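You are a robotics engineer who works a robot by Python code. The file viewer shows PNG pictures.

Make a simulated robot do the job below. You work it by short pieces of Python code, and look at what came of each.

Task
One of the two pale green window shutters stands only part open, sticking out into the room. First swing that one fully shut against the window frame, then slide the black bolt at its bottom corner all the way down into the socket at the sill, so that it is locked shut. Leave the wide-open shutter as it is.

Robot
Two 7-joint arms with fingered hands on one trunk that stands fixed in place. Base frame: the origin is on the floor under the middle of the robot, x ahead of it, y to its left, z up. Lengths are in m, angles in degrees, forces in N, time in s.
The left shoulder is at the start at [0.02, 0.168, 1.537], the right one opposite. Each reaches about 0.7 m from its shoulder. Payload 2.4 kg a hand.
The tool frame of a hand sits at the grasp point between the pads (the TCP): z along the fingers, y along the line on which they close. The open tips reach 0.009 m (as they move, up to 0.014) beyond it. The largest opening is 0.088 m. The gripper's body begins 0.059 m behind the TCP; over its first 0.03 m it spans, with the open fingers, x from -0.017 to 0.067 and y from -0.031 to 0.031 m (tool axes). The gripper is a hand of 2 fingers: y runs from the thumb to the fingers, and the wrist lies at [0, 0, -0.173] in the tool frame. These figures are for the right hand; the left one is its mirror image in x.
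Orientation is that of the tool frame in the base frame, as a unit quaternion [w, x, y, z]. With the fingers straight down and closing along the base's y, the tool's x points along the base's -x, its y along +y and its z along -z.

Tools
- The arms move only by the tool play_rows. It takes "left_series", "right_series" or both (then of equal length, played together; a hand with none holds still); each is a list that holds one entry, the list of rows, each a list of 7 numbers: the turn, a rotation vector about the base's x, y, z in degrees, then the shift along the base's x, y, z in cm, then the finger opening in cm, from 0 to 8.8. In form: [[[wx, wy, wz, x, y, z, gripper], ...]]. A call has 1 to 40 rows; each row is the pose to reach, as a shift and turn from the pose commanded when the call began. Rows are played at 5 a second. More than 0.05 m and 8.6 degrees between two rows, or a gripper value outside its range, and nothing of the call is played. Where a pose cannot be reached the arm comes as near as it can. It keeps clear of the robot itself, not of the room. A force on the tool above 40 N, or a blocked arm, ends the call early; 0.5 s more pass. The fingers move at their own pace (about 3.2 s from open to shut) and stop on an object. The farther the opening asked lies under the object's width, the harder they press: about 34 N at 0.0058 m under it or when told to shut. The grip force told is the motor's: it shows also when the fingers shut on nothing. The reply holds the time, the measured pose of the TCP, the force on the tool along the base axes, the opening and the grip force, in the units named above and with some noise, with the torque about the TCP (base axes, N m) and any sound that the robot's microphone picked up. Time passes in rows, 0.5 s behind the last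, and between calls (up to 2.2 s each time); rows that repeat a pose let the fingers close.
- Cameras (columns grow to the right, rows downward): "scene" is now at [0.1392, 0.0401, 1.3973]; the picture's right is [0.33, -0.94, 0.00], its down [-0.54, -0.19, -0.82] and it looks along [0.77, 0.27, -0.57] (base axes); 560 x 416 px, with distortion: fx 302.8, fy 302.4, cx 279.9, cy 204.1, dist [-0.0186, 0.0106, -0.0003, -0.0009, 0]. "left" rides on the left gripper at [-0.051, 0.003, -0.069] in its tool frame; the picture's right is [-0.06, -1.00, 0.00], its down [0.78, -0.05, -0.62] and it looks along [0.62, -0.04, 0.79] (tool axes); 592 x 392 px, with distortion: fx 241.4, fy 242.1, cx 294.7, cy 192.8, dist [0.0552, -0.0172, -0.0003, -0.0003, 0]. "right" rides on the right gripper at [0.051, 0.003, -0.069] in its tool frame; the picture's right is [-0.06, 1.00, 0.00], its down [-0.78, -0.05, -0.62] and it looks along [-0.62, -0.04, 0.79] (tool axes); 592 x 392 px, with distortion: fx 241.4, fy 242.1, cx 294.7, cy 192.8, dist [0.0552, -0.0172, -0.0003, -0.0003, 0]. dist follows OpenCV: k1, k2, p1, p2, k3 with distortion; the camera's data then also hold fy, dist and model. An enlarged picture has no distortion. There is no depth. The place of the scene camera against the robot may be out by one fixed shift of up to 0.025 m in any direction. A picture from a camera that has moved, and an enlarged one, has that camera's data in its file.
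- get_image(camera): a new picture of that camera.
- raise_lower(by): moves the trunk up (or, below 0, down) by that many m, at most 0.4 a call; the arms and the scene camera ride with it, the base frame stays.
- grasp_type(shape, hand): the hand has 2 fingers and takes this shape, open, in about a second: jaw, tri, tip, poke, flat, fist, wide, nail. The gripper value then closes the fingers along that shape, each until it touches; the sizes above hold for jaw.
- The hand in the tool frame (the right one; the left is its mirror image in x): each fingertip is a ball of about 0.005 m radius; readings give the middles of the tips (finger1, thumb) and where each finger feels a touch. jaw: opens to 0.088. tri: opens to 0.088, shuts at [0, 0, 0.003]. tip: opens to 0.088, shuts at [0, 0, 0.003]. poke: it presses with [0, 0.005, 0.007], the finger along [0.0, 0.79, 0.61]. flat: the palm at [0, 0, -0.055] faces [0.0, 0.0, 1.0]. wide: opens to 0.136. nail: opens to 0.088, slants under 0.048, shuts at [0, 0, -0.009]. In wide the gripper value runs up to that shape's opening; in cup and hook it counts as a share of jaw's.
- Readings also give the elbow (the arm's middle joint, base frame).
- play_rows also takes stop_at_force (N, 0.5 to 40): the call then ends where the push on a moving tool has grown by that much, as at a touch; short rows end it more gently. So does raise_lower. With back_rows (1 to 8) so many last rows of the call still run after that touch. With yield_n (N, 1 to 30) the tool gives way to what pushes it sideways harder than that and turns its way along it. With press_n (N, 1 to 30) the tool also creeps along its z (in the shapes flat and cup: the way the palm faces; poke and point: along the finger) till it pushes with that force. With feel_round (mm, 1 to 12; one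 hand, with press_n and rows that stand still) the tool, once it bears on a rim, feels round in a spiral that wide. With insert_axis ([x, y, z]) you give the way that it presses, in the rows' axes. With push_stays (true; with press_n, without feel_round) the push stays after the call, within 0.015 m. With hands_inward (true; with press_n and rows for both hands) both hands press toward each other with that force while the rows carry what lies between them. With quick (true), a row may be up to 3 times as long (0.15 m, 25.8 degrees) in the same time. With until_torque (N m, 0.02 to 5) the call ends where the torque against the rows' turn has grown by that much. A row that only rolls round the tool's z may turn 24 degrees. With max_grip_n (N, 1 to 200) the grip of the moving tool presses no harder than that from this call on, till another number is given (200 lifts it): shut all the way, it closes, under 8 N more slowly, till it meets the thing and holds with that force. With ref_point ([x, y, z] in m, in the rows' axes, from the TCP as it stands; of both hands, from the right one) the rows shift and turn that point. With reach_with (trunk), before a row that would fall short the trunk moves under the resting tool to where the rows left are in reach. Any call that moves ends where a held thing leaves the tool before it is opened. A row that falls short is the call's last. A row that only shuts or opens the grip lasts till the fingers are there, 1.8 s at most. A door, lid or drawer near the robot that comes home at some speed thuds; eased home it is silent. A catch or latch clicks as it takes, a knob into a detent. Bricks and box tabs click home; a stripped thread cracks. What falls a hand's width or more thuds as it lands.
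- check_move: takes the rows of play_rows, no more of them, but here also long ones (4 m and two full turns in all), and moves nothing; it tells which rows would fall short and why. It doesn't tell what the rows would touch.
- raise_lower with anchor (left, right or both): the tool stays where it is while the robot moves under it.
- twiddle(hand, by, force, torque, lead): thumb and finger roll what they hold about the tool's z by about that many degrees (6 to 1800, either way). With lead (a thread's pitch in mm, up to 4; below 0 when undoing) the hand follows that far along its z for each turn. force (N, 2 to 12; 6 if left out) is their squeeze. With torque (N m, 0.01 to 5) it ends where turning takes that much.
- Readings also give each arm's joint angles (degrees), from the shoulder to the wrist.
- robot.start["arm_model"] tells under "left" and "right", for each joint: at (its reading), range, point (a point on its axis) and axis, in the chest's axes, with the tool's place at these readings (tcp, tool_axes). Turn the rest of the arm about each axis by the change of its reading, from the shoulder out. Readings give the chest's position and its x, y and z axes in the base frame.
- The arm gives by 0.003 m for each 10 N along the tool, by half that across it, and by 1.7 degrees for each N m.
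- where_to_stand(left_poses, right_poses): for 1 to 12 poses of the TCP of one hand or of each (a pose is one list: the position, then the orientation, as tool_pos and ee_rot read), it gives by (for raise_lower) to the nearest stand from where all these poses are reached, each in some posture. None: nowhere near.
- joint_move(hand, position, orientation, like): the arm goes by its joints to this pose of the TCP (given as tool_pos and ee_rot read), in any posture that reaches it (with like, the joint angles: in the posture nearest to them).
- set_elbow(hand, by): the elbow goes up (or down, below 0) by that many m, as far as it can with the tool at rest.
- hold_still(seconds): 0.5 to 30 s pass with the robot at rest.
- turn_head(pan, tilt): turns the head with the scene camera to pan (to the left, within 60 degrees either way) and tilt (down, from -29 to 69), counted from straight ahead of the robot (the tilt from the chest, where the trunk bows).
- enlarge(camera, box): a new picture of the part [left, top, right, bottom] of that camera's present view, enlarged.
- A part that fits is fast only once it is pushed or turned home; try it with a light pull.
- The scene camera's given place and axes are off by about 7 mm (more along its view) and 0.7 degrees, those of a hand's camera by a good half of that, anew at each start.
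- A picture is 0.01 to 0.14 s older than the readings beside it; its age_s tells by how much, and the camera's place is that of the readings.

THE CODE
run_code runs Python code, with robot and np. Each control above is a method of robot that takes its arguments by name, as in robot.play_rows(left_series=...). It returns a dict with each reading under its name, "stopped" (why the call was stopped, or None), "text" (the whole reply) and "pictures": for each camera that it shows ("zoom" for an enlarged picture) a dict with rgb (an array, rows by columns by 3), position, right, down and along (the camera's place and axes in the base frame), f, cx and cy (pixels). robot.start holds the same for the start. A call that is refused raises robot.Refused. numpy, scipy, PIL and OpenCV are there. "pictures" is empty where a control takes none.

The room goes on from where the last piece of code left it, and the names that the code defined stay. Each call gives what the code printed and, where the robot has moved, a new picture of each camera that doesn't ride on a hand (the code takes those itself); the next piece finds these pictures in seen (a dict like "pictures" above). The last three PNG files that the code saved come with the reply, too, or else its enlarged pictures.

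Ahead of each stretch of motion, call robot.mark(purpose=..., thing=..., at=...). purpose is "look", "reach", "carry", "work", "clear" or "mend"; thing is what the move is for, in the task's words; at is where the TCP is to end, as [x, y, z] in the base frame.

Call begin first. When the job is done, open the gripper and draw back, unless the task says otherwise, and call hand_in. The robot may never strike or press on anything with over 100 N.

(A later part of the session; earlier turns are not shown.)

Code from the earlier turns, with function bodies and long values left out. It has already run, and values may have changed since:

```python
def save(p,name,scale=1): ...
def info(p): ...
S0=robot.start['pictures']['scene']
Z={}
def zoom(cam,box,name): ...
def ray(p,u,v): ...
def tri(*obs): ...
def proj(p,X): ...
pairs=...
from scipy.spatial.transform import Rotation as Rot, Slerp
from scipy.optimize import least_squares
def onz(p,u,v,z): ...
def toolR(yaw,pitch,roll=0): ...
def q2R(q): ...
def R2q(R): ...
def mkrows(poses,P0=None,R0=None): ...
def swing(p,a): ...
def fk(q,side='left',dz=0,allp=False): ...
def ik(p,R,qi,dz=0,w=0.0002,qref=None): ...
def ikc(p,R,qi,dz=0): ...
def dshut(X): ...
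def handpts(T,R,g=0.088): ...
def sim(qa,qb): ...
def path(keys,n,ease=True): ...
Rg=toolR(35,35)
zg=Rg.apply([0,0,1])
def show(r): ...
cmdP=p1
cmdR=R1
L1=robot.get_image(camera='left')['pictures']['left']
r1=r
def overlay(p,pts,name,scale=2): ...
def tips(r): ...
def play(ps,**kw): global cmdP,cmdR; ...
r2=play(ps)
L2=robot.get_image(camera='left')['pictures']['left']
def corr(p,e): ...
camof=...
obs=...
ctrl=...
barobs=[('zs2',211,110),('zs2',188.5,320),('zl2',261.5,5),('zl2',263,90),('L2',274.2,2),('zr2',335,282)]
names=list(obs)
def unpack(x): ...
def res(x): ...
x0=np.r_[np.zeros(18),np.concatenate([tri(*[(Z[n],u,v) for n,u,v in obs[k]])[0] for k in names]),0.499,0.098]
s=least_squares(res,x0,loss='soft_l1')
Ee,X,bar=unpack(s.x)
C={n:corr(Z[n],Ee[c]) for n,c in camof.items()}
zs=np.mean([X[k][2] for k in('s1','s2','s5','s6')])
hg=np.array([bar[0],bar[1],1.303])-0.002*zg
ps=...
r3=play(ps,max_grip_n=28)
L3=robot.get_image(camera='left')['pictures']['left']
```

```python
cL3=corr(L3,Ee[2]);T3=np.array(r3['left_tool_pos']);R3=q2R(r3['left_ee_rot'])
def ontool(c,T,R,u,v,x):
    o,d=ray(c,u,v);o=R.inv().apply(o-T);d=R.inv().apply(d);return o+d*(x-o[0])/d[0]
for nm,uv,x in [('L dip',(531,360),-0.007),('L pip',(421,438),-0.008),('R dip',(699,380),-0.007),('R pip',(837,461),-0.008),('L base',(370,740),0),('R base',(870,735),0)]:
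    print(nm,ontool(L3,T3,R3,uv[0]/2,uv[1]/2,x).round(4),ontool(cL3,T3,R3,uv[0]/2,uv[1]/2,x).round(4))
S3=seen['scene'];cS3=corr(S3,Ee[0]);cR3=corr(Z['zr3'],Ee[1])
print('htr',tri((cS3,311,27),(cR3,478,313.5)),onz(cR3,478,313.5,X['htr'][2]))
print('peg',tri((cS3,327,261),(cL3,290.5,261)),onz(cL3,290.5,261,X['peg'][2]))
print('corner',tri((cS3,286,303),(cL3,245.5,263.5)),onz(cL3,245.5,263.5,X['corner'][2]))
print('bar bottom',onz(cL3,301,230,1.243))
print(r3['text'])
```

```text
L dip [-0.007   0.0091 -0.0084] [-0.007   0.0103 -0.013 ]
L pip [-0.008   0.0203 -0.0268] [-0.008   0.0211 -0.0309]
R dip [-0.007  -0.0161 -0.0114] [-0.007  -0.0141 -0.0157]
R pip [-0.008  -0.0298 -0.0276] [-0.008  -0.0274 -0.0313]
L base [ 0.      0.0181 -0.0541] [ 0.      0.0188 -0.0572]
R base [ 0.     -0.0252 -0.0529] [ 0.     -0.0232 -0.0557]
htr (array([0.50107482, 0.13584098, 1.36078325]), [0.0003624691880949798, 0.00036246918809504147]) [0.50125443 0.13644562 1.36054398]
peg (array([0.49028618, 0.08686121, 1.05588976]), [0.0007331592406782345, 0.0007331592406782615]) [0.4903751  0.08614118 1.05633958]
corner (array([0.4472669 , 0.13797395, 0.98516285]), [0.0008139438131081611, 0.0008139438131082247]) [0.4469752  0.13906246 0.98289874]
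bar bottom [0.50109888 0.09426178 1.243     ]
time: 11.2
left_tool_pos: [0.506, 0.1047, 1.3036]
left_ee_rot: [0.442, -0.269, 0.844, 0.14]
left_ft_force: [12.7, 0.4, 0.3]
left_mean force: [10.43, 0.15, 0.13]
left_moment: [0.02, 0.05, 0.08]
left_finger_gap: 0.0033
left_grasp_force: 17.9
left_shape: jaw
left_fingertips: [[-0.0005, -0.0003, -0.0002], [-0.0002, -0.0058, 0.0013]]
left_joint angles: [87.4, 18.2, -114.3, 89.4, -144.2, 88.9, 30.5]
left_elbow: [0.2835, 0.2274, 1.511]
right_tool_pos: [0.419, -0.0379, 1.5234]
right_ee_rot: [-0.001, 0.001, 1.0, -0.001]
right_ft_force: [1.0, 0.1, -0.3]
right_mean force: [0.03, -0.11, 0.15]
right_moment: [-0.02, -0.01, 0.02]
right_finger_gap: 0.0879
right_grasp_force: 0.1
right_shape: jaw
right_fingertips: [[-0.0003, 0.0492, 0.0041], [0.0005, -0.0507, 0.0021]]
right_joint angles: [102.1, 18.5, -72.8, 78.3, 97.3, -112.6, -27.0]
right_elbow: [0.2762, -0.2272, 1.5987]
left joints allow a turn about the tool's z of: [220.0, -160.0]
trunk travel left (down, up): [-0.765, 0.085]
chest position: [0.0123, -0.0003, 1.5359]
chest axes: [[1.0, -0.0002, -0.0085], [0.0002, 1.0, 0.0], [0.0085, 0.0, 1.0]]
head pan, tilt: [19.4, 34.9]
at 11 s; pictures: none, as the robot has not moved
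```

```python
bar0=np.array([0.5005,0.1048,0])
def pushpose(a,yaw,pitch,z,lat):
    th=np.radians(yaw+5+a);cp=np.cos(np.radians(pitch))
    F=[(0.0,0.001,0.0055),(0.010,-0.009,0.0065),(0.022,-0.027,0.008),(-0.006,0.001,0.0055)]
    d=min((0.040-r-(y+lat)*np.cos(th))/np.sin(th)-zz*cp for y,zz,r in F)
    f=np.array([np.cos(np.radians(yaw)),np.sin(np.radians(yaw)),0]);l=np.array([-f[1],f[0],0])
    return swing(bar0,a)+d*f+lat*l+[0,0,z],toolR(yaw,pitch),0.0
keys=[(cmdP,cmdR,0.0),pushpose(0,33,31,1.315,0.009),pushpose(10,32,28,1.318,0.008),pushpose(20,32,28,1.318,0.006),pushpose(30,35,28,1.318,0.004),pushpose(37,37,28,1.318,0.003)]
for k in keys: print(k[0].round(4))
ps=path(keys,22)
fin=[pushpose(a,37,28,1.318,0.003) for a in np.arange(37.5,43.1,0.5)]
print(robot.check_move(left_series=[mkrows(ps+fin)])['text'])
print(np.round(mkrows(ps),2))
```

```text
[0.4999 0.1038 1.3041]
[0.5253 0.1317 1.315 ]
[0.5339 0.2032 1.318 ]
[0.5531 0.2709 1.318 ]
[0.5818 0.3351 1.318 ]
[0.6089 0.377  1.318 ]
left hand would fall short: row 32, 33, 34 (row 32: the arm is stretched; short by 0.005 m and 0.0 degrees; the last pose is in reach with the trunk moved by -0.05 m; with reach_with the robot looks for a place from which the rows are in reach)
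left fingertips at the last pose, as now bent (base frame): [[0.637, 0.409, 1.318], [0.641, 0.407, 1.317]]
[[ 0.13 -0.19 -0.11  0.17  0.15  0.07  0.  ]
 [ 0.46 -0.68 -0.41  0.6   0.53  0.26  0.  ]
 [ 1.   -1.48 -0.89  1.28  1.16  0.54  0.  ]
 [ 1.74 -2.58 -1.55  2.1   2.1   0.9   0.  ]
 [ 2.41 -3.59 -2.11  2.82  3.45  1.21  0.  ]
 [ 2.8  -4.19 -2.35  3.18  5.08  1.38  0.  ]
 [ 3.2  -4.8  -2.59  3.29  6.85  1.43  0.  ]
 [ 3.59 -5.41 -2.83  3.32  8.67  1.41  0.  ]
 [ 3.86 -5.84 -3.    3.45 10.47  1.38  0.  ]
 [ 3.86 -5.84 -3.    3.78 12.2   1.36  0.  ]
 [ 3.86 -5.84 -3.    4.26 13.87  1.37  0.  ]
 [ 3.86 -5.84 -3.    4.84 15.5   1.38  0.  ]
 [ 3.87 -5.83 -2.81  5.47 17.13  1.39  0.  ]
 [ 3.91 -5.81 -2.07  6.12 18.75  1.39  0.  ]
 [ 3.95 -5.78 -1.33  6.8  20.35  1.39  0.  ]
 [ 3.99 -5.75 -0.58  7.55 21.92  1.39  0.  ]
 [ 4.02 -5.73  0.15  8.37 23.45  1.38  0.  ]
 [ 4.06 -5.71  0.8   9.22 24.84  1.38  0.  ]
 [ 4.08 -5.69  1.32  9.93 25.92  1.38  0.  ]
 [ 4.1  -5.67  1.69 10.46 26.68  1.38  0.  ]
 [ 4.11 -5.67  1.91 10.78 27.15  1.39  0.  ]
 [ 4.11 -5.66  2.   10.9  27.32  1.39  0.  ]]
at 11 s; pictures: scene
```

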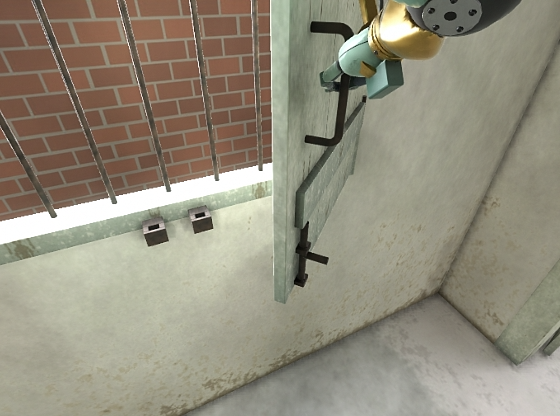

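```python
keys=[(cmdP,cmdR,0.0),pushpose(0,33,31,1.315,0.009),pushpose(10,31,28,1.318,0.008),pushpose(20,29,28,1.318,0.006),pushpose(30,27,27,1.318,0.005),pushpose(37,26,26,1.318,0.004)]
ps=path(keys,22)
fin=[pushpose(a,26,26,1.318,0.004) for a in np.arange(37.5,43.1,0.5)]
print(robot.check_move(left_series=[mkrows(ps+fin)])['text'])
robot.mark(purpose='work',thing='part-open shutter',at=pushpose(40,26,26,1.318,0.004)[0].tolist())
r4=play(ps)
L4=robot.get_image(camera='left')['pictures']['left'];save(L4,'l4.png',2)
zoom('scene',[140,130,270,250],'zs4')
```

```text
left hand would fall short: row 34 (row 34: the arm is stretched; short by 0.006 m and 0.0 degrees; the last pose is in reach with the trunk moved by -0.05 m; with reach_with the robot looks for a place from which the rows are in reach)
left fingertips at the last pose, as now bent (base frame): [[0.64, 0.405, 1.318], [0.644, 0.402, 1.317]]
stopped: stopped in row 5 (left hand): the held thing left the tool; the commanded pose is now the measured one
  time 12.5
  left_tool_pos [0.524, 0.1312, 1.314]
  left_ee_rot [0.47, -0.247, 0.836, 0.141]
  left_ft_force [0.3, -0.4, 0.3]
  left_moment [0.0, 0.0, 0.02]
  left_finger_gap 0.0
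  left_grasp_force 2.1
  left_shape jaw
  left_fingertips [[0.0001, 0.0007, 0.0024], [-0.0002, -0.0065, 0.0036]]
  left_touch [[-0.0019, 0.0171, -0.0027], None]
  left_joint angles [88.8, 21.5, -116.3, 87.4, -148.2, 83.7, 27.6]
  left_elbow [0.2795, 0.2434, 1.5179]
  left joints allow a turn about the tool's z of [210.0, -160.0]
  chest position [0.0063, -0.0004, 1.5365]
["left joints allow a turn about the tool's z of: [210.0, -160.0]", 'stopped in row 5 (left hand): the held thing left the tool; the commanded pose is now the measured one']
zs4 (414, 560, 3) {'position': [0.1405, 0.0384, 1.3972], 'right': [0.3315, -0.9435, -0.0013], 'down': [-0.5426, -0.1896, -0.8183], 'along': [0.7718, 0.2719, -0.5748], 'f': 1038.9, 'cx': 537.5, 'cy': 255.4, 'age_s': 0.029}
at 13 s; pictures: scene, l4.png, zs4.png
```

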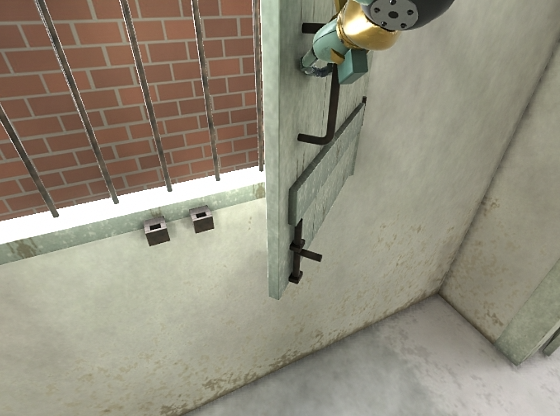

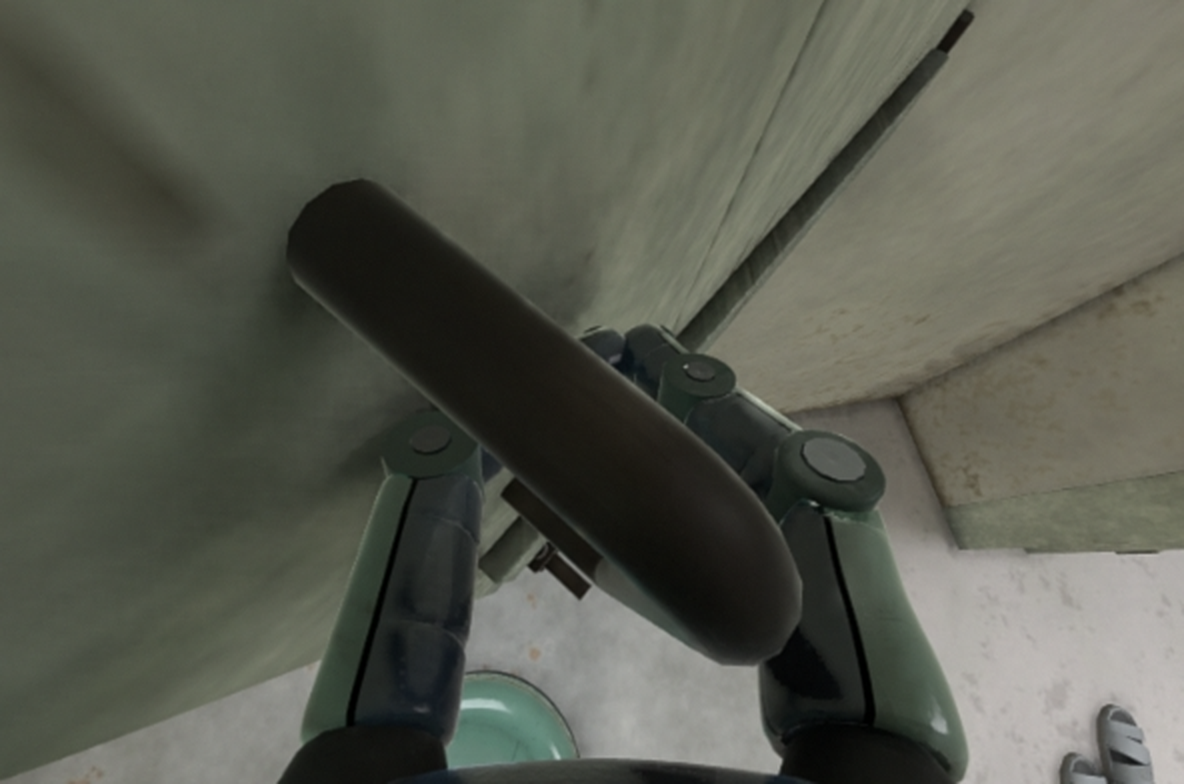

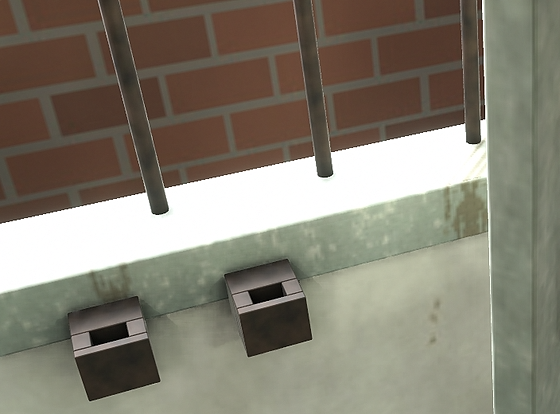

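```python
keys=[(cmdP,cmdR,0.0),pushpose(10,31,28,1.318,0.008),pushpose(20,29,28,1.318,0.006),pushpose(30,27,27,1.318,0.005),pushpose(37,26,26,1.318,0.004)]
ps=path(keys,20)
robot.mark(purpose='work',thing='part-open shutter',at=pushpose(40,26,26,1.318,0.004)[0].tolist())
r4=play(ps)
L4=robot.get_image(camera='left')['pictures']['left'];save(L4,'l4.png',2)
zoom('scene',[140,130,270,250],'zs4')
```

```text
stopped: None
  time 17.6
  left_tool_pos [0.6134, 0.3754, 1.3189]
  left_ee_rot [0.517, -0.191, 0.826, 0.118]
  left_ft_force [-0.3, 0.1, 0.1]
  left_moment [0.0, -0.04, 0.01]
  left_finger_gap 0.0021
  left_grasp_force 3.1
  left_shape jaw
  left_fingertips [[-0.0006, 0.0007, 0.0016], [0.0001, -0.007, 0.0021]]
  left_joint angles [86.8, 39.3, -122.3, 54.2, -157.0, 32.3, 14.0]
  left_elbow [0.2435, 0.3195, 1.5084]
  left joints allow a turn about the tool's z of [200.0, -180.0]
  chest position [0.0058, 0.0012, 1.5367]
["left joints allow a turn about the tool's z of: [200.0, -180.0]"]
zs4 (414, 560, 3) {'position': [0.1404, 0.0397, 1.397], 'right': [0.3315, -0.9434, -0.0003], 'down': [-0.5425, -0.1904, -0.8182], 'along': [0.7718, 0.2714, -0.575], 'f': 1038.9, 'cx': 537.5, 'cy': 255.4, 'age_s': 0.022}
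at 18 s; pictures: scene, l4.png, zs4.png
```

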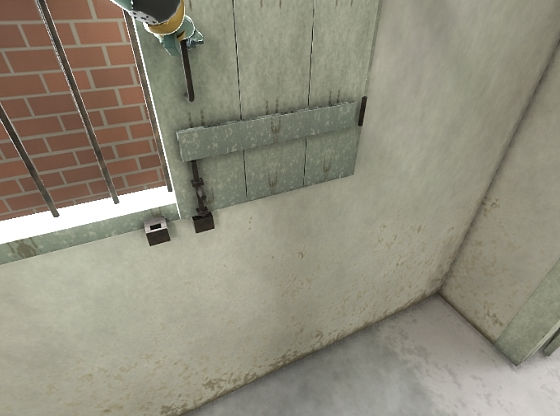

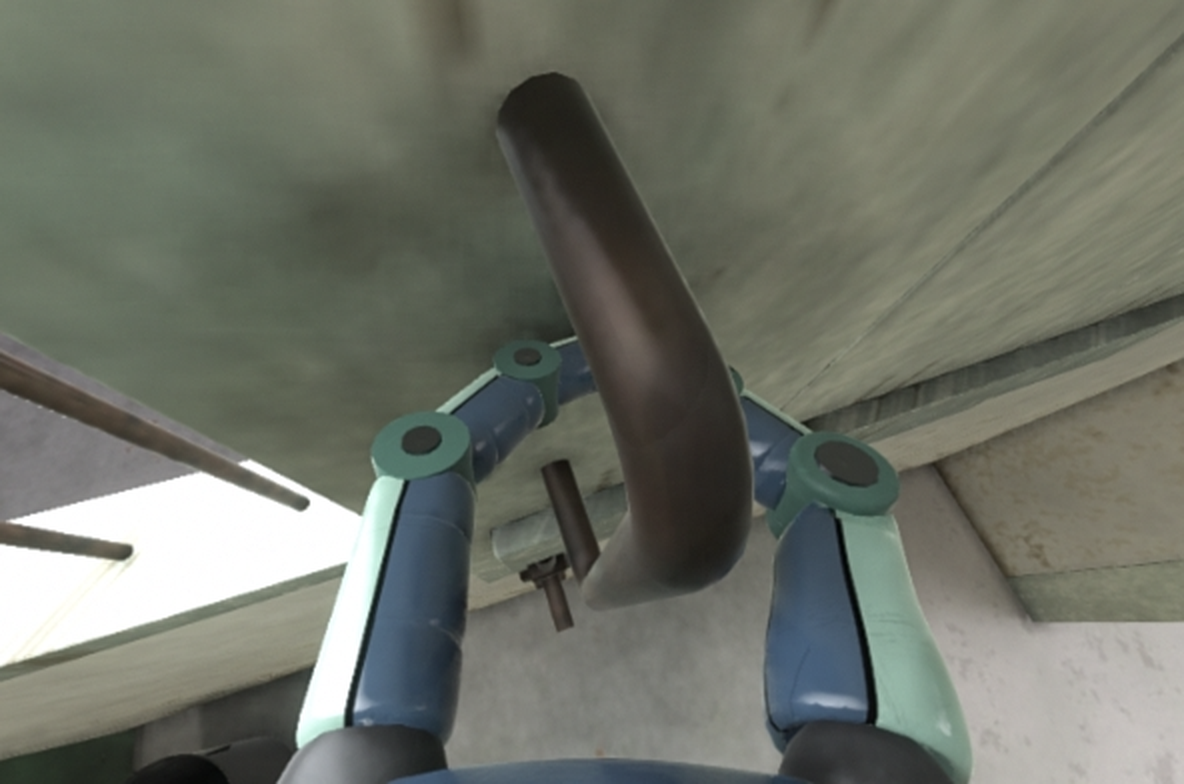

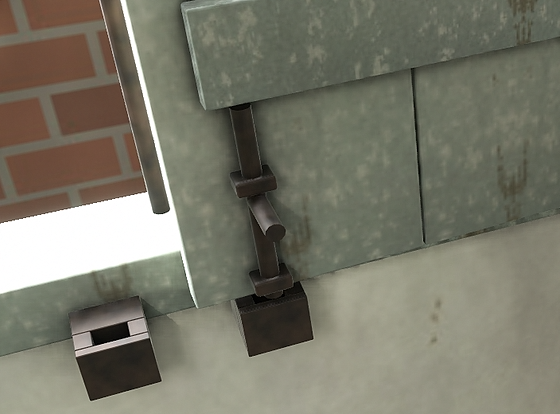

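```python
fin=[pushpose(a,26,26,1.318,0.004) for a in np.arange(37.5,42.1,0.5)]
robot.mark(purpose='work',thing='part-open shutter',at=pushpose(40,26,26,1.318,0.004)[0].tolist())
r5=play(fin,stop_at_force=7)
L5=robot.get_image(camera='left')['pictures']['left'];save(L5,'l5.png',2)
zoom('scene',[140,130,270,250],'zs5')
zoom('left',[230,240,320,330],'zl5')
```

```text
stopped: stopped in row 8 (left hand): the force on the tool changed by as much as was asked; the commanded pose now lies on the row's line, as far along as the tool got
  time 19.7
  left_tool_pos [0.6263, 0.3882, 1.319]
  left_ee_rot [0.516, -0.19, 0.827, 0.117]
  left_ft_force [-2.1, -2.2, -0.7]
  left_moment [-0.03, 0.01, -0.04]
  left_finger_gap 0.003
  left_grasp_force 27.8
  left_shape jaw
  left_fingertips [[-0.0004, -0.0013, -0.0011], [0.0004, -0.0067, 0.0023]]
  left_joint angles [84.4, 34.8, -123.0, 41.5, -150.1, 24.7, 8.4]
  left_elbow [0.2529, 0.3037, 1.4968]
  left joints allow a turn about the tool's z of [190.0, -200.0]
  chest position [0.0053, 0.001, 1.5368]
["left joints allow a turn about the tool's z of: [190.0, -200.0]", "stopped in row 8 (left hand): the force on the tool changed by as much as was asked; the commanded pose now lies on the row's line, as far along as the tool got"]
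zs5 (414, 560, 3) {'position': [0.1396, 0.0385, 1.3971], 'right': [0.3314, -0.9435, -0.0009], 'down': [-0.5421, -0.1896, -0.8186], 'along': [0.7722, 0.2718, -0.5743], 'f': 1038.9, 'cx': 537.5, 'cy': 255.4, 'age_s': 0.049}
zl5 (393, 592, 3) {'position': [0.5896, 0.3722, 1.3953], 'right': [0.4589, -0.8866, 0.0573], 'down': [-0.7897, -0.4366, -0.4309], 'along': [0.4071, 0.1525, -0.9006], 'f': 1077.9, 'cx': 383.2, 'cy': -209.1, 'age_s': 0.019}
at 20 s; pictures: scene, l5.png, zs5.png, zl5.png
```

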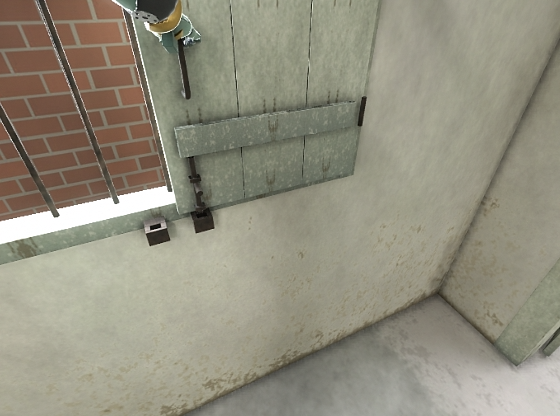

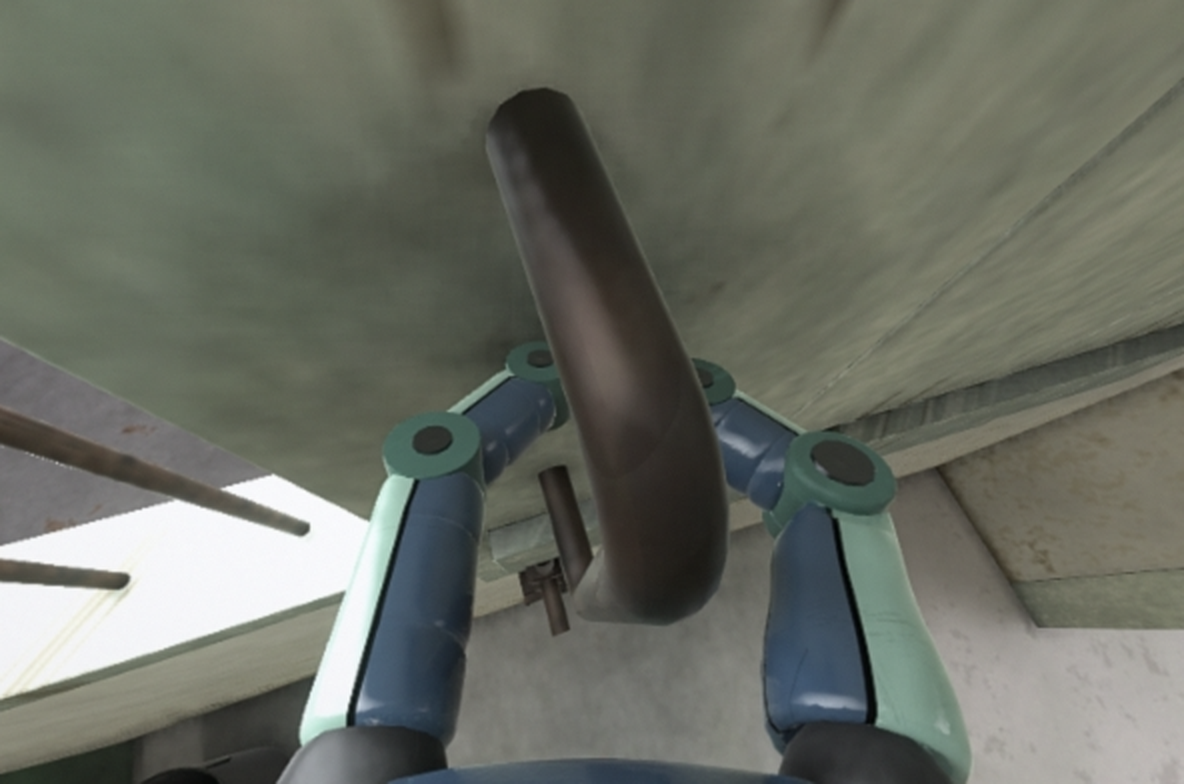

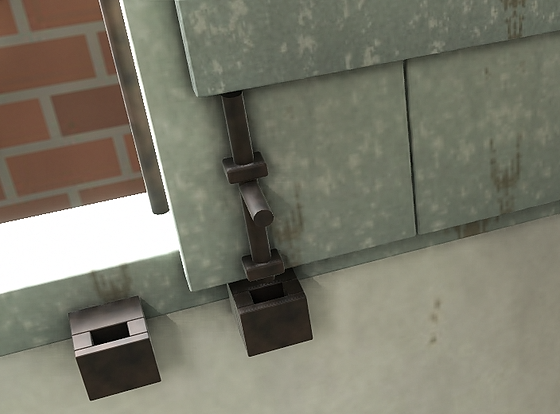

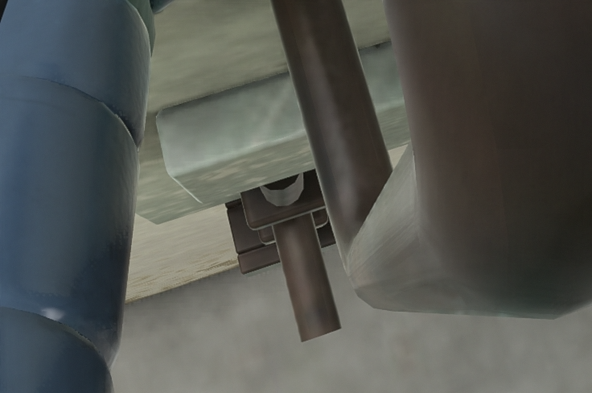

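```python
nw=np.array([1,1,0])/np.sqrt(2);lw=np.array([-1,1,0])/np.sqrt(2);up=np.array([0,0,1.])
W=lambda n,l,z:n*nw+l*lw+z*up
NL=lambda p:np.round([p@nw,p@lw,p[2]],4)
cs5=corr(Z['zs5'],Ee[0]);cl5=corr(Z['zl5'],Ee[2]);cL5=corr(L5,Ee[2])
pegtip,e=tri((cs5,263.5,218.5),(cl5,321,335));print('peg',NL(pegtip),e)
barb=onz(cL5,294,303,1.243);print('bar',NL(barb),'in tool',cmdR.inv().apply(np.r_[barb[:2],1.335]-cmdP).round(4),'tcp',NL(cmdP))
f=np.array([np.cos(np.radians(26)),np.sin(np.radians(26)),0]);l=np.array([-f[1],f[0],0])
P0=cmdP.copy();R0=toolR(26,26)
lat=float((barb-P0)@l);print(lat)
Rb=toolR(40,26)
end=W(0.648,pegtip@lw+0.004,1.352)
ps=[(P0-d*f+k*lat*l,R0,3.6) for d,k in [(0.003,0.1),(0.006,0.3),(0.009,0.5),(0.011,0.7),(0.013,0.85),(0.016,1),(0.022,1),(0.031,1),(0.042,1)]]
a=ps[-1][0]
ps+=[(a-0.012*f+0.004*up,toolR(28,26),3.6)]
b=ps[-1][0];c=b-0.013*f+0.008*up
for t,g in [(0.33,3.6),(0.63,3.6),(0.86,0),(1.0,0)]:
    ps.append(((1-t)**2*b+2*t*(1-t)*c+t*t*end,toolR(28+12*t,26),g))
print(np.array([NL(p[0]) for p in ps]))
chk=robot.check_move(left_series=[mkrows(ps)])['text'];print(chk)
if 'every row' in chk and abs(lat)<0.012:
    robot.mark(purpose='clear',thing='handle of the shut shutter',at=end.tolist())
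    r6=play(ps)
    L6=robot.get_image(camera='left')['pictures']['left'];save(L6,'l6.png',2)
    zoom('scene',[140,130,270,250],'zs6')
```

```text
peg [ 0.6706 -0.1506  1.0571] [0.0005469012110984721, 0.0005469012110984506]
bar [ 0.6787 -0.1605  1.243 ] in tool [ 0.0029 -0.0054 -0.0422] tcp [ 0.7174 -0.1684  1.319 ]
-0.005165424033255184
[[ 0.7144 -0.1679  1.319 ]
 [ 0.7112 -0.1679  1.319 ]
 [ 0.708  -0.1679  1.319 ]
 [ 0.7058 -0.1682  1.319 ]
 [ 0.7036 -0.1683  1.319 ]
 [ 0.7005 -0.168   1.319 ]
 [ 0.6949 -0.1661  1.319 ]
 [ 0.6864 -0.1632  1.319 ]
 [ 0.676  -0.1596  1.319 ]
 [ 0.6646 -0.1557  1.323 ]
 [ 0.6574 -0.1528  1.3297]
 [ 0.6523 -0.1501  1.3382]
 [ 0.6494 -0.1479  1.3464]
 [ 0.648  -0.1466  1.352 ]]
every row is in reach
left fingertips at the last pose, as now bent (base frame): [[0.561, 0.353, 1.352], [0.566, 0.351, 1.351]]
stopped: None
  time 23.7
  left_tool_pos [0.5621, 0.355, 1.351]
  left_ee_rot [0.496, -0.29, 0.798, 0.182]
  left_ft_force [-0.2, -0.2, 0.0]
  left_moment [0.02, 0.01, 0.01]
  left_finger_gap 0.0001
  left_grasp_force 5.5
  left_shape jaw
  left_fingertips [[-0.0008, 0.0044, 0.0037], [-0.001, -0.0046, 0.0037]]
  left_joint angles [93.0, 45.6, -118.8, 77.9, -154.5, 62.0, 16.5]
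  left_elbow [0.2267, 0.3457, 1.5338]
  left joints allow a turn about the tool's z of [200.0, -170.0]
  chest position [0.0062, 0.0021, 1.5363]
["left joints allow a turn about the tool's z of: [200.0, -170.0]"]
zs6 (414, 560, 3) {'position': [0.1403, 0.0395, 1.3971], 'right': [0.3315, -0.9435, -0.0004], 'down': [-0.5425, -0.1902, -0.8182], 'along': [0.7719, 0.2715, -0.5749], 'f': 1038.9, 'cx': 537.5, 'cy': 255.4, 'age_s': 0.026}
at 24 s; pictures: scene, l6.png, zs6.png
```

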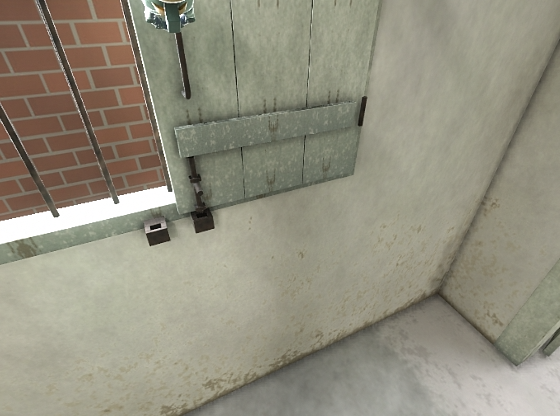

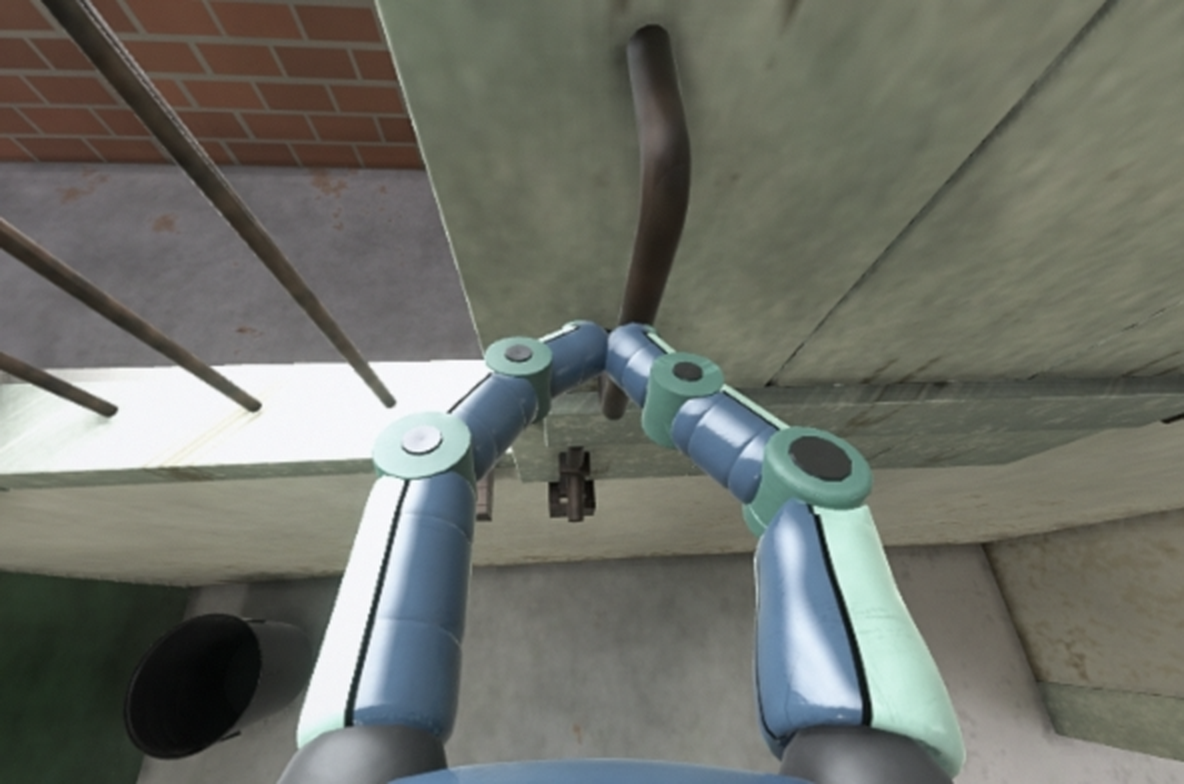

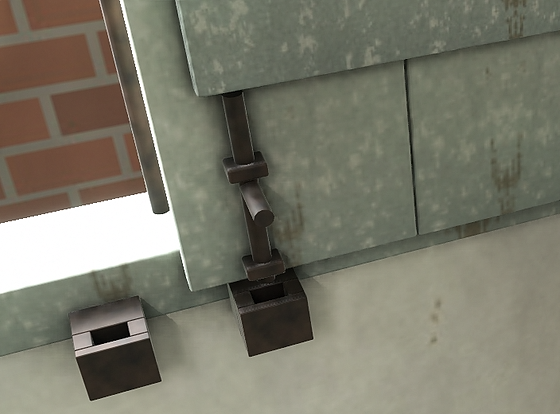

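```python
zoom('left',[250,200,330,280],'zl6')
robot.mark(purpose='reach',thing='black bolt',at=W(0.681,pegtip@lw,1.07).tolist())
r7=robot.raise_lower(by=-0.27);show(r7)
cmdP=cmdP-0.27*up
print(NL(cmdP),NL(np.array(r7['left_tool_pos'])))
L7=robot.get_image(camera='left')['pictures']['left'];save(L7,'l7.png',2)
Rr7=robot.get_image(camera='right')['pictures']['right'];save(Rr7,'r7.png',2)
zoom('scene',[110,0,250,130],'zs7')
```

```text
zl6 (393, 592, 3) {'position': [0.5301, 0.3323, 1.4275], 'right': [0.6618, -0.7475, 0.0554], 'down': [-0.66, -0.6163, -0.4297], 'along': [0.3554, 0.2478, -0.9013], 'f': 1196.1, 'cx': 319.0, 'cy': -35.7, 'age_s': 0.03}
stopped: None
  time 27.7
  left_tool_pos [0.5614, 0.3555, 1.0833]
  left_ee_rot [0.497, -0.289, 0.798, 0.181]
  left_ft_force [-0.2, -0.4, -0.5]
  left_moment [0.03, -0.01, 0.01]
  left_finger_gap 0.0001
  left_grasp_force 3.0
  left_shape jaw
  left_fingertips [[0.0003, 0.0018, 0.003], [0.0005, -0.0043, 0.0024]]
  left_joint angles [77.8, 50.2, -91.0, 80.9, -164.1, 67.9, 4.2]
  left_elbow [0.2147, 0.356, 1.2191]
  chest position [0.0122, 0.0002, 1.2681]
[]
[ 0.648  -0.1466  1.082 ] [ 0.6483 -0.1456  1.0833]
zs7 (414, 560, 3) {'position': [0.141, 0.0393, 1.1285], 'right': [0.3315, -0.9435, -0.0004], 'down': [-0.5424, -0.1903, -0.8183], 'along': [0.7719, 0.2715, -0.5748], 'f': 953.7, 'cx': 596.0, 'cy': 647.5, 'age_s': 0.034}
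at 28 s; pictures: scene, l7.png, r7.png, zs7.png
```

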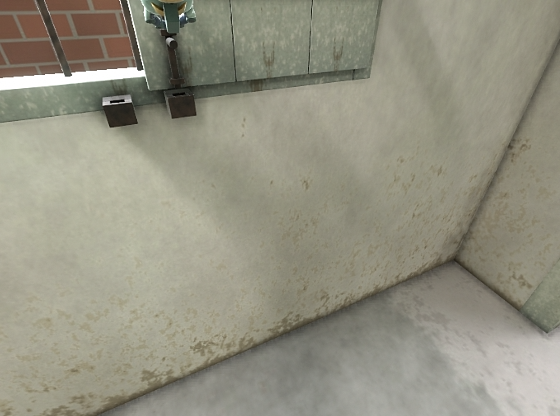

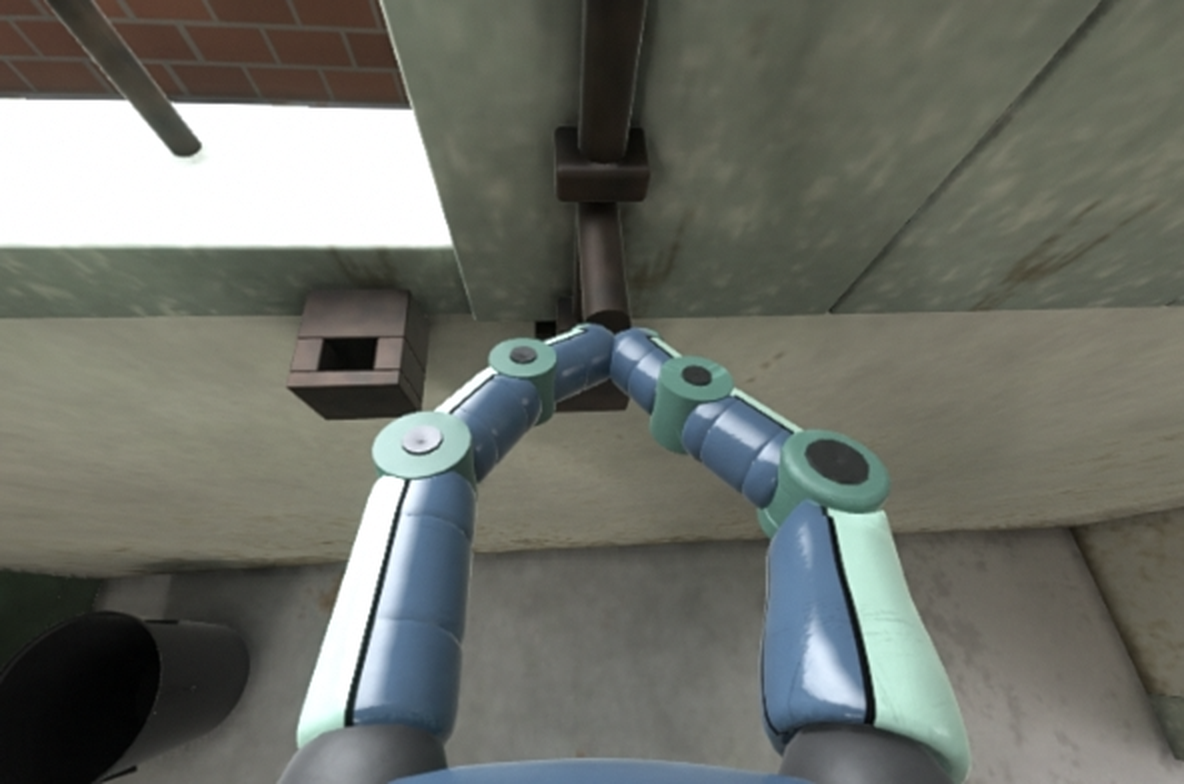

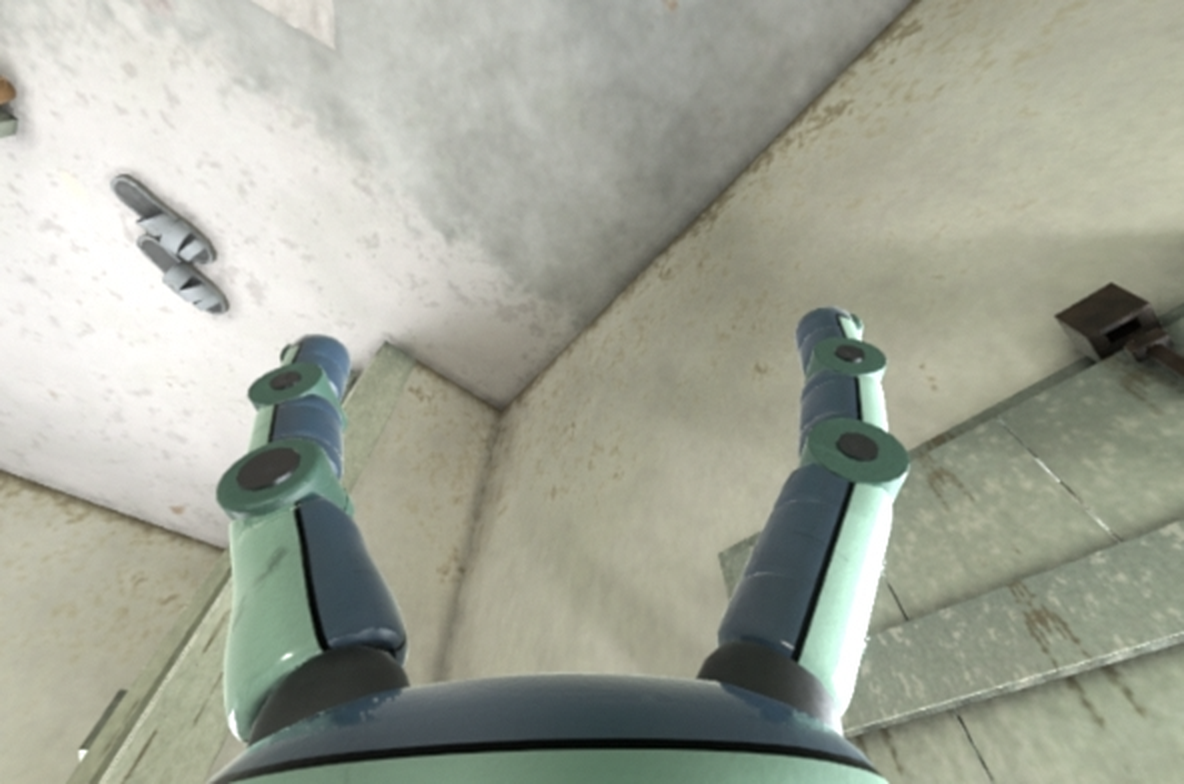

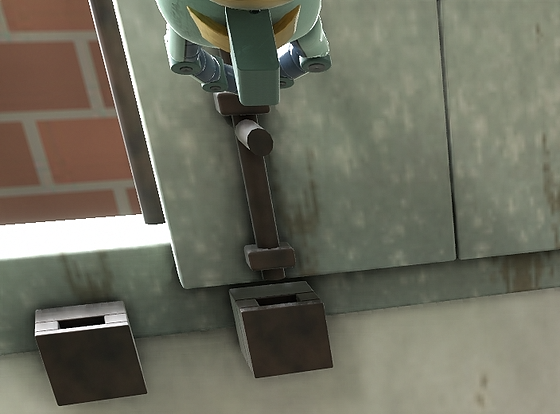

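```python
zoom('left',[230,55,380,215],'zl7')
zoom('right',[500,120,592,200],'zr7')
zoom('scene',[145,20,215,125],'zs7b')
```

```text
zl7 (393, 592, 3) {'position': [0.528, 0.3316, 1.1596], 'right': [0.6612, -0.7482, 0.0554], 'down': [-0.6598, -0.615, -0.4317], 'along': [0.3571, 0.2488, -0.9003], 'f': 602.4, 'cx': 270.5, 'cy': 337.3, 'age_s': 0.037}
zr7 (393, 592, 3) {'position': [0.3658, -0.0333, 1.3214], 'right': [0.0628, 0.998, -0.0027], 'down': [0.7852, -0.0478, 0.6174], 'along': [0.616, -0.0409, -0.7867], 'f': 1225.8, 'cx': -898.8, 'cy': 356.8, 'age_s': 0.023}
zs7b (414, 560, 3) {'position': [0.141, 0.0393, 1.1285], 'right': [0.3315, -0.9435, -0.0004], 'down': [-0.5424, -0.1903, -0.8183], 'along': [0.7719, 0.2715, -0.5748], 'f': 1181.1, 'cx': 671.0, 'cy': 723.0, 'age_s': 0.034}
at 28 s; pictures: zl7.png, zr7.png, zs7b.png
```

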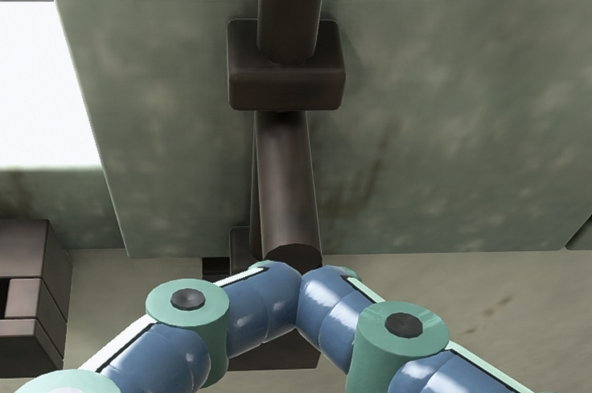

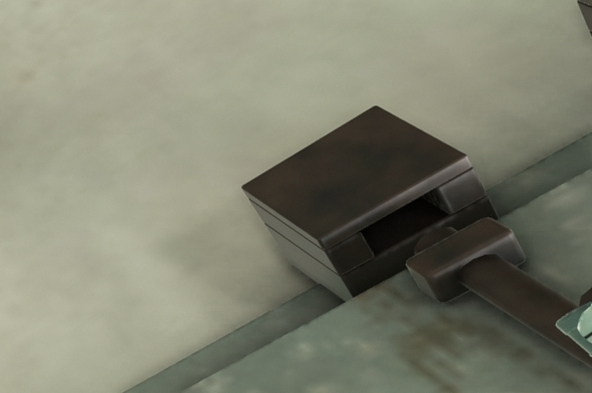

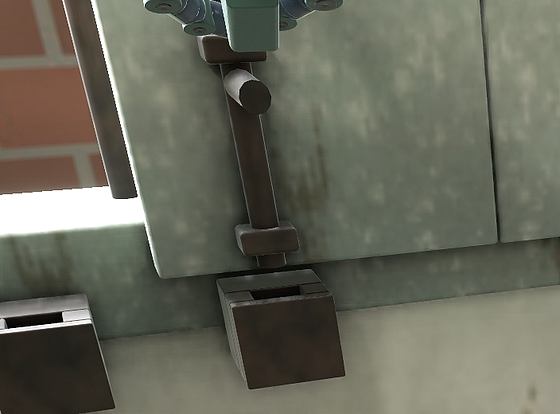

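```python
Z.update(L5=L5,L6=L6,L7=L7,Rr7=Rr7,S7=seen['scene'])
camof.update(zs5=0,zs6=0,zs7=0,zs7b=0,S7=0,zr7=1,Rr7=1,zl5=2,zl7=2,L5=2,L6=2,L7=2)
obs.update({
'peg2':[('zs5',263.5,218.5),('zl5',321,335),('zs7b',255,97),('zl7',293.5,259),('L6',288,259.5)],
'corner2':[('zs5',190,291),('zs7b',161,278),('zl7',128,258),('zl5',156,224)],
'ug_fbl':[('zs7b',206,64),('zl7',232,110),('zs5',230,184)],
'lg_ftl':[('zs7b',241,234),('zr7',513,233),('zs5',246,268)],
'lg_ftr':[('zs7b',297,229),('zr7',426,281),('zs5',283,260)],
'r_ftl':[('zs_sock',325,186),('zs7b',231,307),('zr7',468,157)],
'r_ftr':[('zs_sock',423,161),('zs7b',333,296),('zr7',323,246)],
'r_fbl':[('zs_sock',338,249),('zs7b',249,389),('zr7',376,106)],
'r_fbr':[('zs_sock',433,224),('zs7b',345,376),('zr7',242,187),('zl7',318,369)],
})
obs['s1']=obs['s1']+[('L7',143.5,193.5),('zs7',35,336)];obs['s2']=obs['s2']+[('L7',199.5,192),('zs7',129,325)]
obs['s3']=obs['s3']+[('L7',163,209.5),('zs7',58,406)];obs['s4']=obs['s4']+[('zs7',147,393)]
obs['s5']=obs['s5']+[('L7',153.5,145)];obs['s6']=obs['s6']+[('L7',204.5,144.5)]
obs['roomc']=obs['roomc']+[('S7',455,260.5),('Rr7',250,205.5),('L7',535.5,263),('L6',492,271.5)]
ctrl+=[(tips(r2)[0],'zl2',145,265),(tips(r2)[1],'zl2',509,284)]
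names=list(obs)
x0=np.r_[Ee.ravel(),np.concatenate([tri(*[(corr(Z[n],Ee[camof[n]]),u,v) for n,u,v in obs[k]])[0] for k in names]),bar]
s=least_squares(res,x0,loss='soft_l1');Ee,X,bar=unpack(s.x)
print(s.cost,len(s.fun),np.abs(s.fun).max());print(Ee[:,:3].round(4),np.degrees(Ee[:,3:]).round(2))
for k in X: print(k,NL(X[k]))
print('bar',bar)
C={n:corr(Z[n],Ee[c]) for n,c in camof.items()}
def onn(p,u,v,n):
    o,d=ray(p,u,v);return o+d*(n-o@nw)/(d@nw)
print('bolt end',NL(onn(C['zs7b'],272,266,X['corner2']@nw-0.011)))
print('tips',[NL(t) for t in tips(r7)],[proj(C['zl7'],t).round(0) for t in tips(r7)])
```

```text
23.98890609925737 197 2.9158237412465593
[[-0.0027 -0.0085  0.0183]
 [ 0.0027  0.0015 -0.0087]
 [-0.0019  0.0014 -0.0011]] [[-0.41 -0.13 -0.52]
 [ 0.1   0.03  0.17]
 [-0.02 -0.19 -0.13]]
htr [ 0.4582 -0.2535  1.3616]
hbr [ 0.4583 -0.2538  1.2418]
peg [ 0.4144 -0.2776  1.0572]
corner [ 0.4228 -0.2103  0.9835]
hinge [ 0.7225 -0.5743  1.1847]
s1 [ 0.6985 -0.0292  0.9737]
s2 [ 0.6983 -0.0727  0.9736]
s3 [ 0.6987 -0.0293  0.9373]
s4 [ 0.6999 -0.0726  0.9367]
s5 [ 0.7446 -0.0296  0.9753]
s6 [ 0.7454 -0.0727  0.9747]
roomc [ 7.4890e-01 -1.3608e+00  3.0000e-04]
peg2 [ 0.6723 -0.1508  1.0573]
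corner2 [ 0.7215 -0.1043  0.9836]
ug_fbl [ 0.7051 -0.1394  1.065 ]
lg_ftl [ 0.7058 -0.1395  1.0008]
lg_ftr [ 0.7066 -0.1632  1.0005]
r_ftl [ 0.6995 -0.1291  0.973 ]
r_ftr [ 0.7017 -0.1727  0.9728]
r_fbl [ 0.699  -0.1293  0.9368]
r_fbr [ 0.6972 -0.1729  0.9379]
bar [0.50038305 0.10454835]
bolt end [ 0.7105 -0.1502  0.9856]
tips [array([ 0.6511, -0.144 ,  1.0817]), array([ 0.6499, -0.15  ,  1.0818])] [array([273., 291.]), array([314., 297.])]
at 28 s; pictures: none, as the robot has not moved
```

```python
Rb=toolR(43,33);off=Rb.apply([0,-0.001,0.003]);lp=-0.1508
hov=W(0.685,lp,1.076)-off
ps=path([(cmdP,cmdR,0),(W(0.672,lp+0.001,1.081)-off,toolR(42,31),0),(hov,Rb,0)],6)
press=[(hov+W(0.004*min(1,max(0,(d-0.006)/0.018))+0.001*d/0.06,0,-d),Rb,0) for d in np.arange(0.004,0.0661,0.004)]
chk=robot.check_move(left_series=[mkrows(ps+press)])['text'];print(chk)
if 'every row' in chk:
    robot.mark(purpose='reach',thing='black bolt',at=hov.tolist())
    r8=play(ps);print('tips',[NL(t) for t in tips(r8)])
    zoom('left',[200,70,410,260],'zl8')
    if r8['stopped'] is None and np.linalg.norm(tips(r8).mean(0)-hov-off)<0.0035:
        robot.mark(purpose='work',thing='black bolt',at=(hov+W(0.005,0,-0.053)).tolist())
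        r9=play(press,stop_at_force=16);print('tips',[NL(t) for t in tips(r9)])
        zoom('left',[200,70,410,260],'zl9')
        zoom('right',[500,120,592,200],'zr9')
```

```text
every row is in reach
left fingertips at the last pose, as now bent (base frame): [[0.592, 0.384, 1.012], [0.596, 0.378, 1.012]]
stopped: None
  time 29.4
  left_tool_pos [0.5869, 0.3762, 1.0778]
  left_ee_rot [0.444, -0.321, 0.817, 0.178]
  left_ft_force [0.1, 0.3, -0.5]
  left_moment [0.0, -0.01, -0.02]
  left_finger_gap 0.0003
  left_grasp_force 3.2
  left_shape jaw
  left_fingertips [[0.0003, 0.0018, 0.003], [0.0005, -0.0057, 0.0014]]
  left_joint angles [79.4, 43.7, -89.0, 63.6, -153.3, 61.9, -5.6]
  left_elbow [0.2371, 0.337, 1.2242]
  left joints allow a turn about the tool's z of [190.0, -190.0]
  chest position [0.0125, 0.0002, 1.268]
["left joints allow a turn about the tool's z of: [190.0, -190.0]"]
tips [array([ 0.6834, -0.1473,  1.0759]), array([ 0.6817, -0.1547,  1.0766])]
zl8 (393, 592, 3) {'position': [0.5623, 0.358, 1.1569], 'right': [0.7061, -0.7065, 0.0479], 'down': [-0.6581, -0.6797, -0.3239], 'along': [0.2614, 0.1972, -0.9449], 'f': 505.1, 'cx': 274.8, 'cy': 252.7, 'age_s': 0.028}
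stopped: stopped in row 16 (left hand): the force on the tool changed by as much as was asked; the commanded pose now lies on the row's line, as far along as the tool got
  time 33.3
  left_tool_pos [0.5903, 0.3832, 1.0218]
  left_ee_rot [0.445, -0.321, 0.817, 0.178]
  left_ft_force [0.1, 0.3, 3.9]
  left_moment [-0.01, -0.03, 0.0]
  left_finger_gap 0.0001
  left_grasp_force 5.2
  left_shape jaw
  left_fingertips [[-0.0001, 0.0019, 0.0042], [0.0007, -0.0049, 0.0032]]
  left_joint angles [73.4, 38.6, -89.8, 52.4, -156.8, 53.6, -1.5]
  left_elbow [0.2446, 0.3142, 1.1948]
  left joints allow a turn about the tool's z of [190.0, -180.0]
  chest position [0.012, -0.0001, 1.2679]
["left joints allow a turn about the tool's z of: [190.0, -180.0]", "stopped in row 16 (left hand): the force on the tool changed by as much as was asked; the commanded pose now lies on the row's line, as far along as the tool got"]
tips [array([ 0.692 , -0.1447,  1.0196]), array([ 0.6905, -0.1514,  1.0195])]
zl9 (393, 592, 3) {'position': [0.5665, 0.3628, 1.102], 'right': [0.7049, -0.7076, 0.0493], 'down': [-0.6586, -0.6789, -0.3247], 'along': [0.2632, 0.1963, -0.9445], 'f': 505.1, 'cx': 274.8, 'cy': 252.7, 'age_s': 0.039}
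zr9 (393, 592, 3) {'position': [0.3658, -0.0341, 1.3208], 'right': [0.0633, 0.998, -0.0019], 'down': [0.7862, -0.0487, 0.6161], 'along': [0.6147, -0.0404, -0.7877], 'f': 1225.8, 'cx': -898.8, 'cy': 356.8, 'age_s': 0.025}
at 33 s; pictures: scene, zl8.png, zl9.png, zr9.png
```

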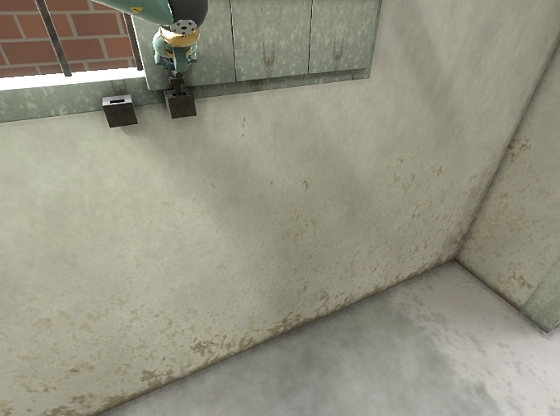

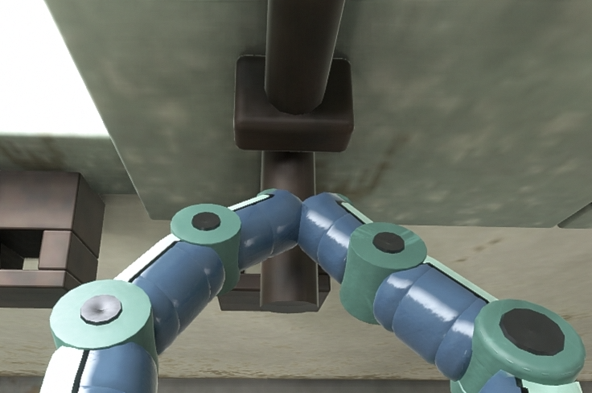

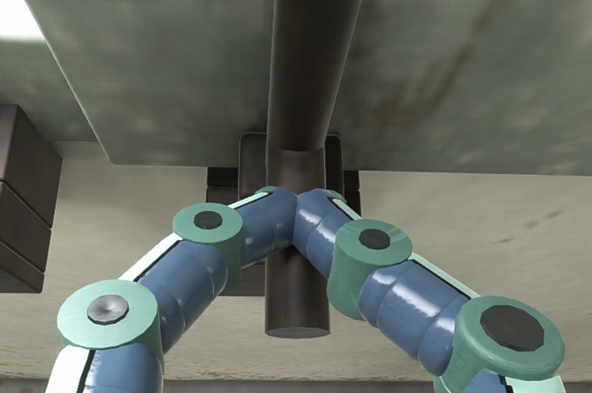

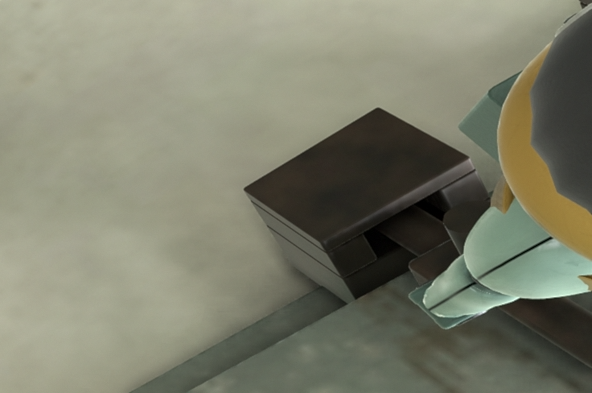

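```python
zoom('scene',[145,55,215,125],'zs9')
```

```text
zs9 (414, 560, 3) {'position': [0.1409, 0.039, 1.1284], 'right': [0.3315, -0.9435, -0.0006], 'down': [-0.5423, -0.1901, -0.8184], 'along': [0.772, 0.2716, -0.5746], 'f': 1773.1, 'cx': 866.9, 'cy': 878.2, 'age_s': 0.036}
at 33 s; pictures: zs9.png
```

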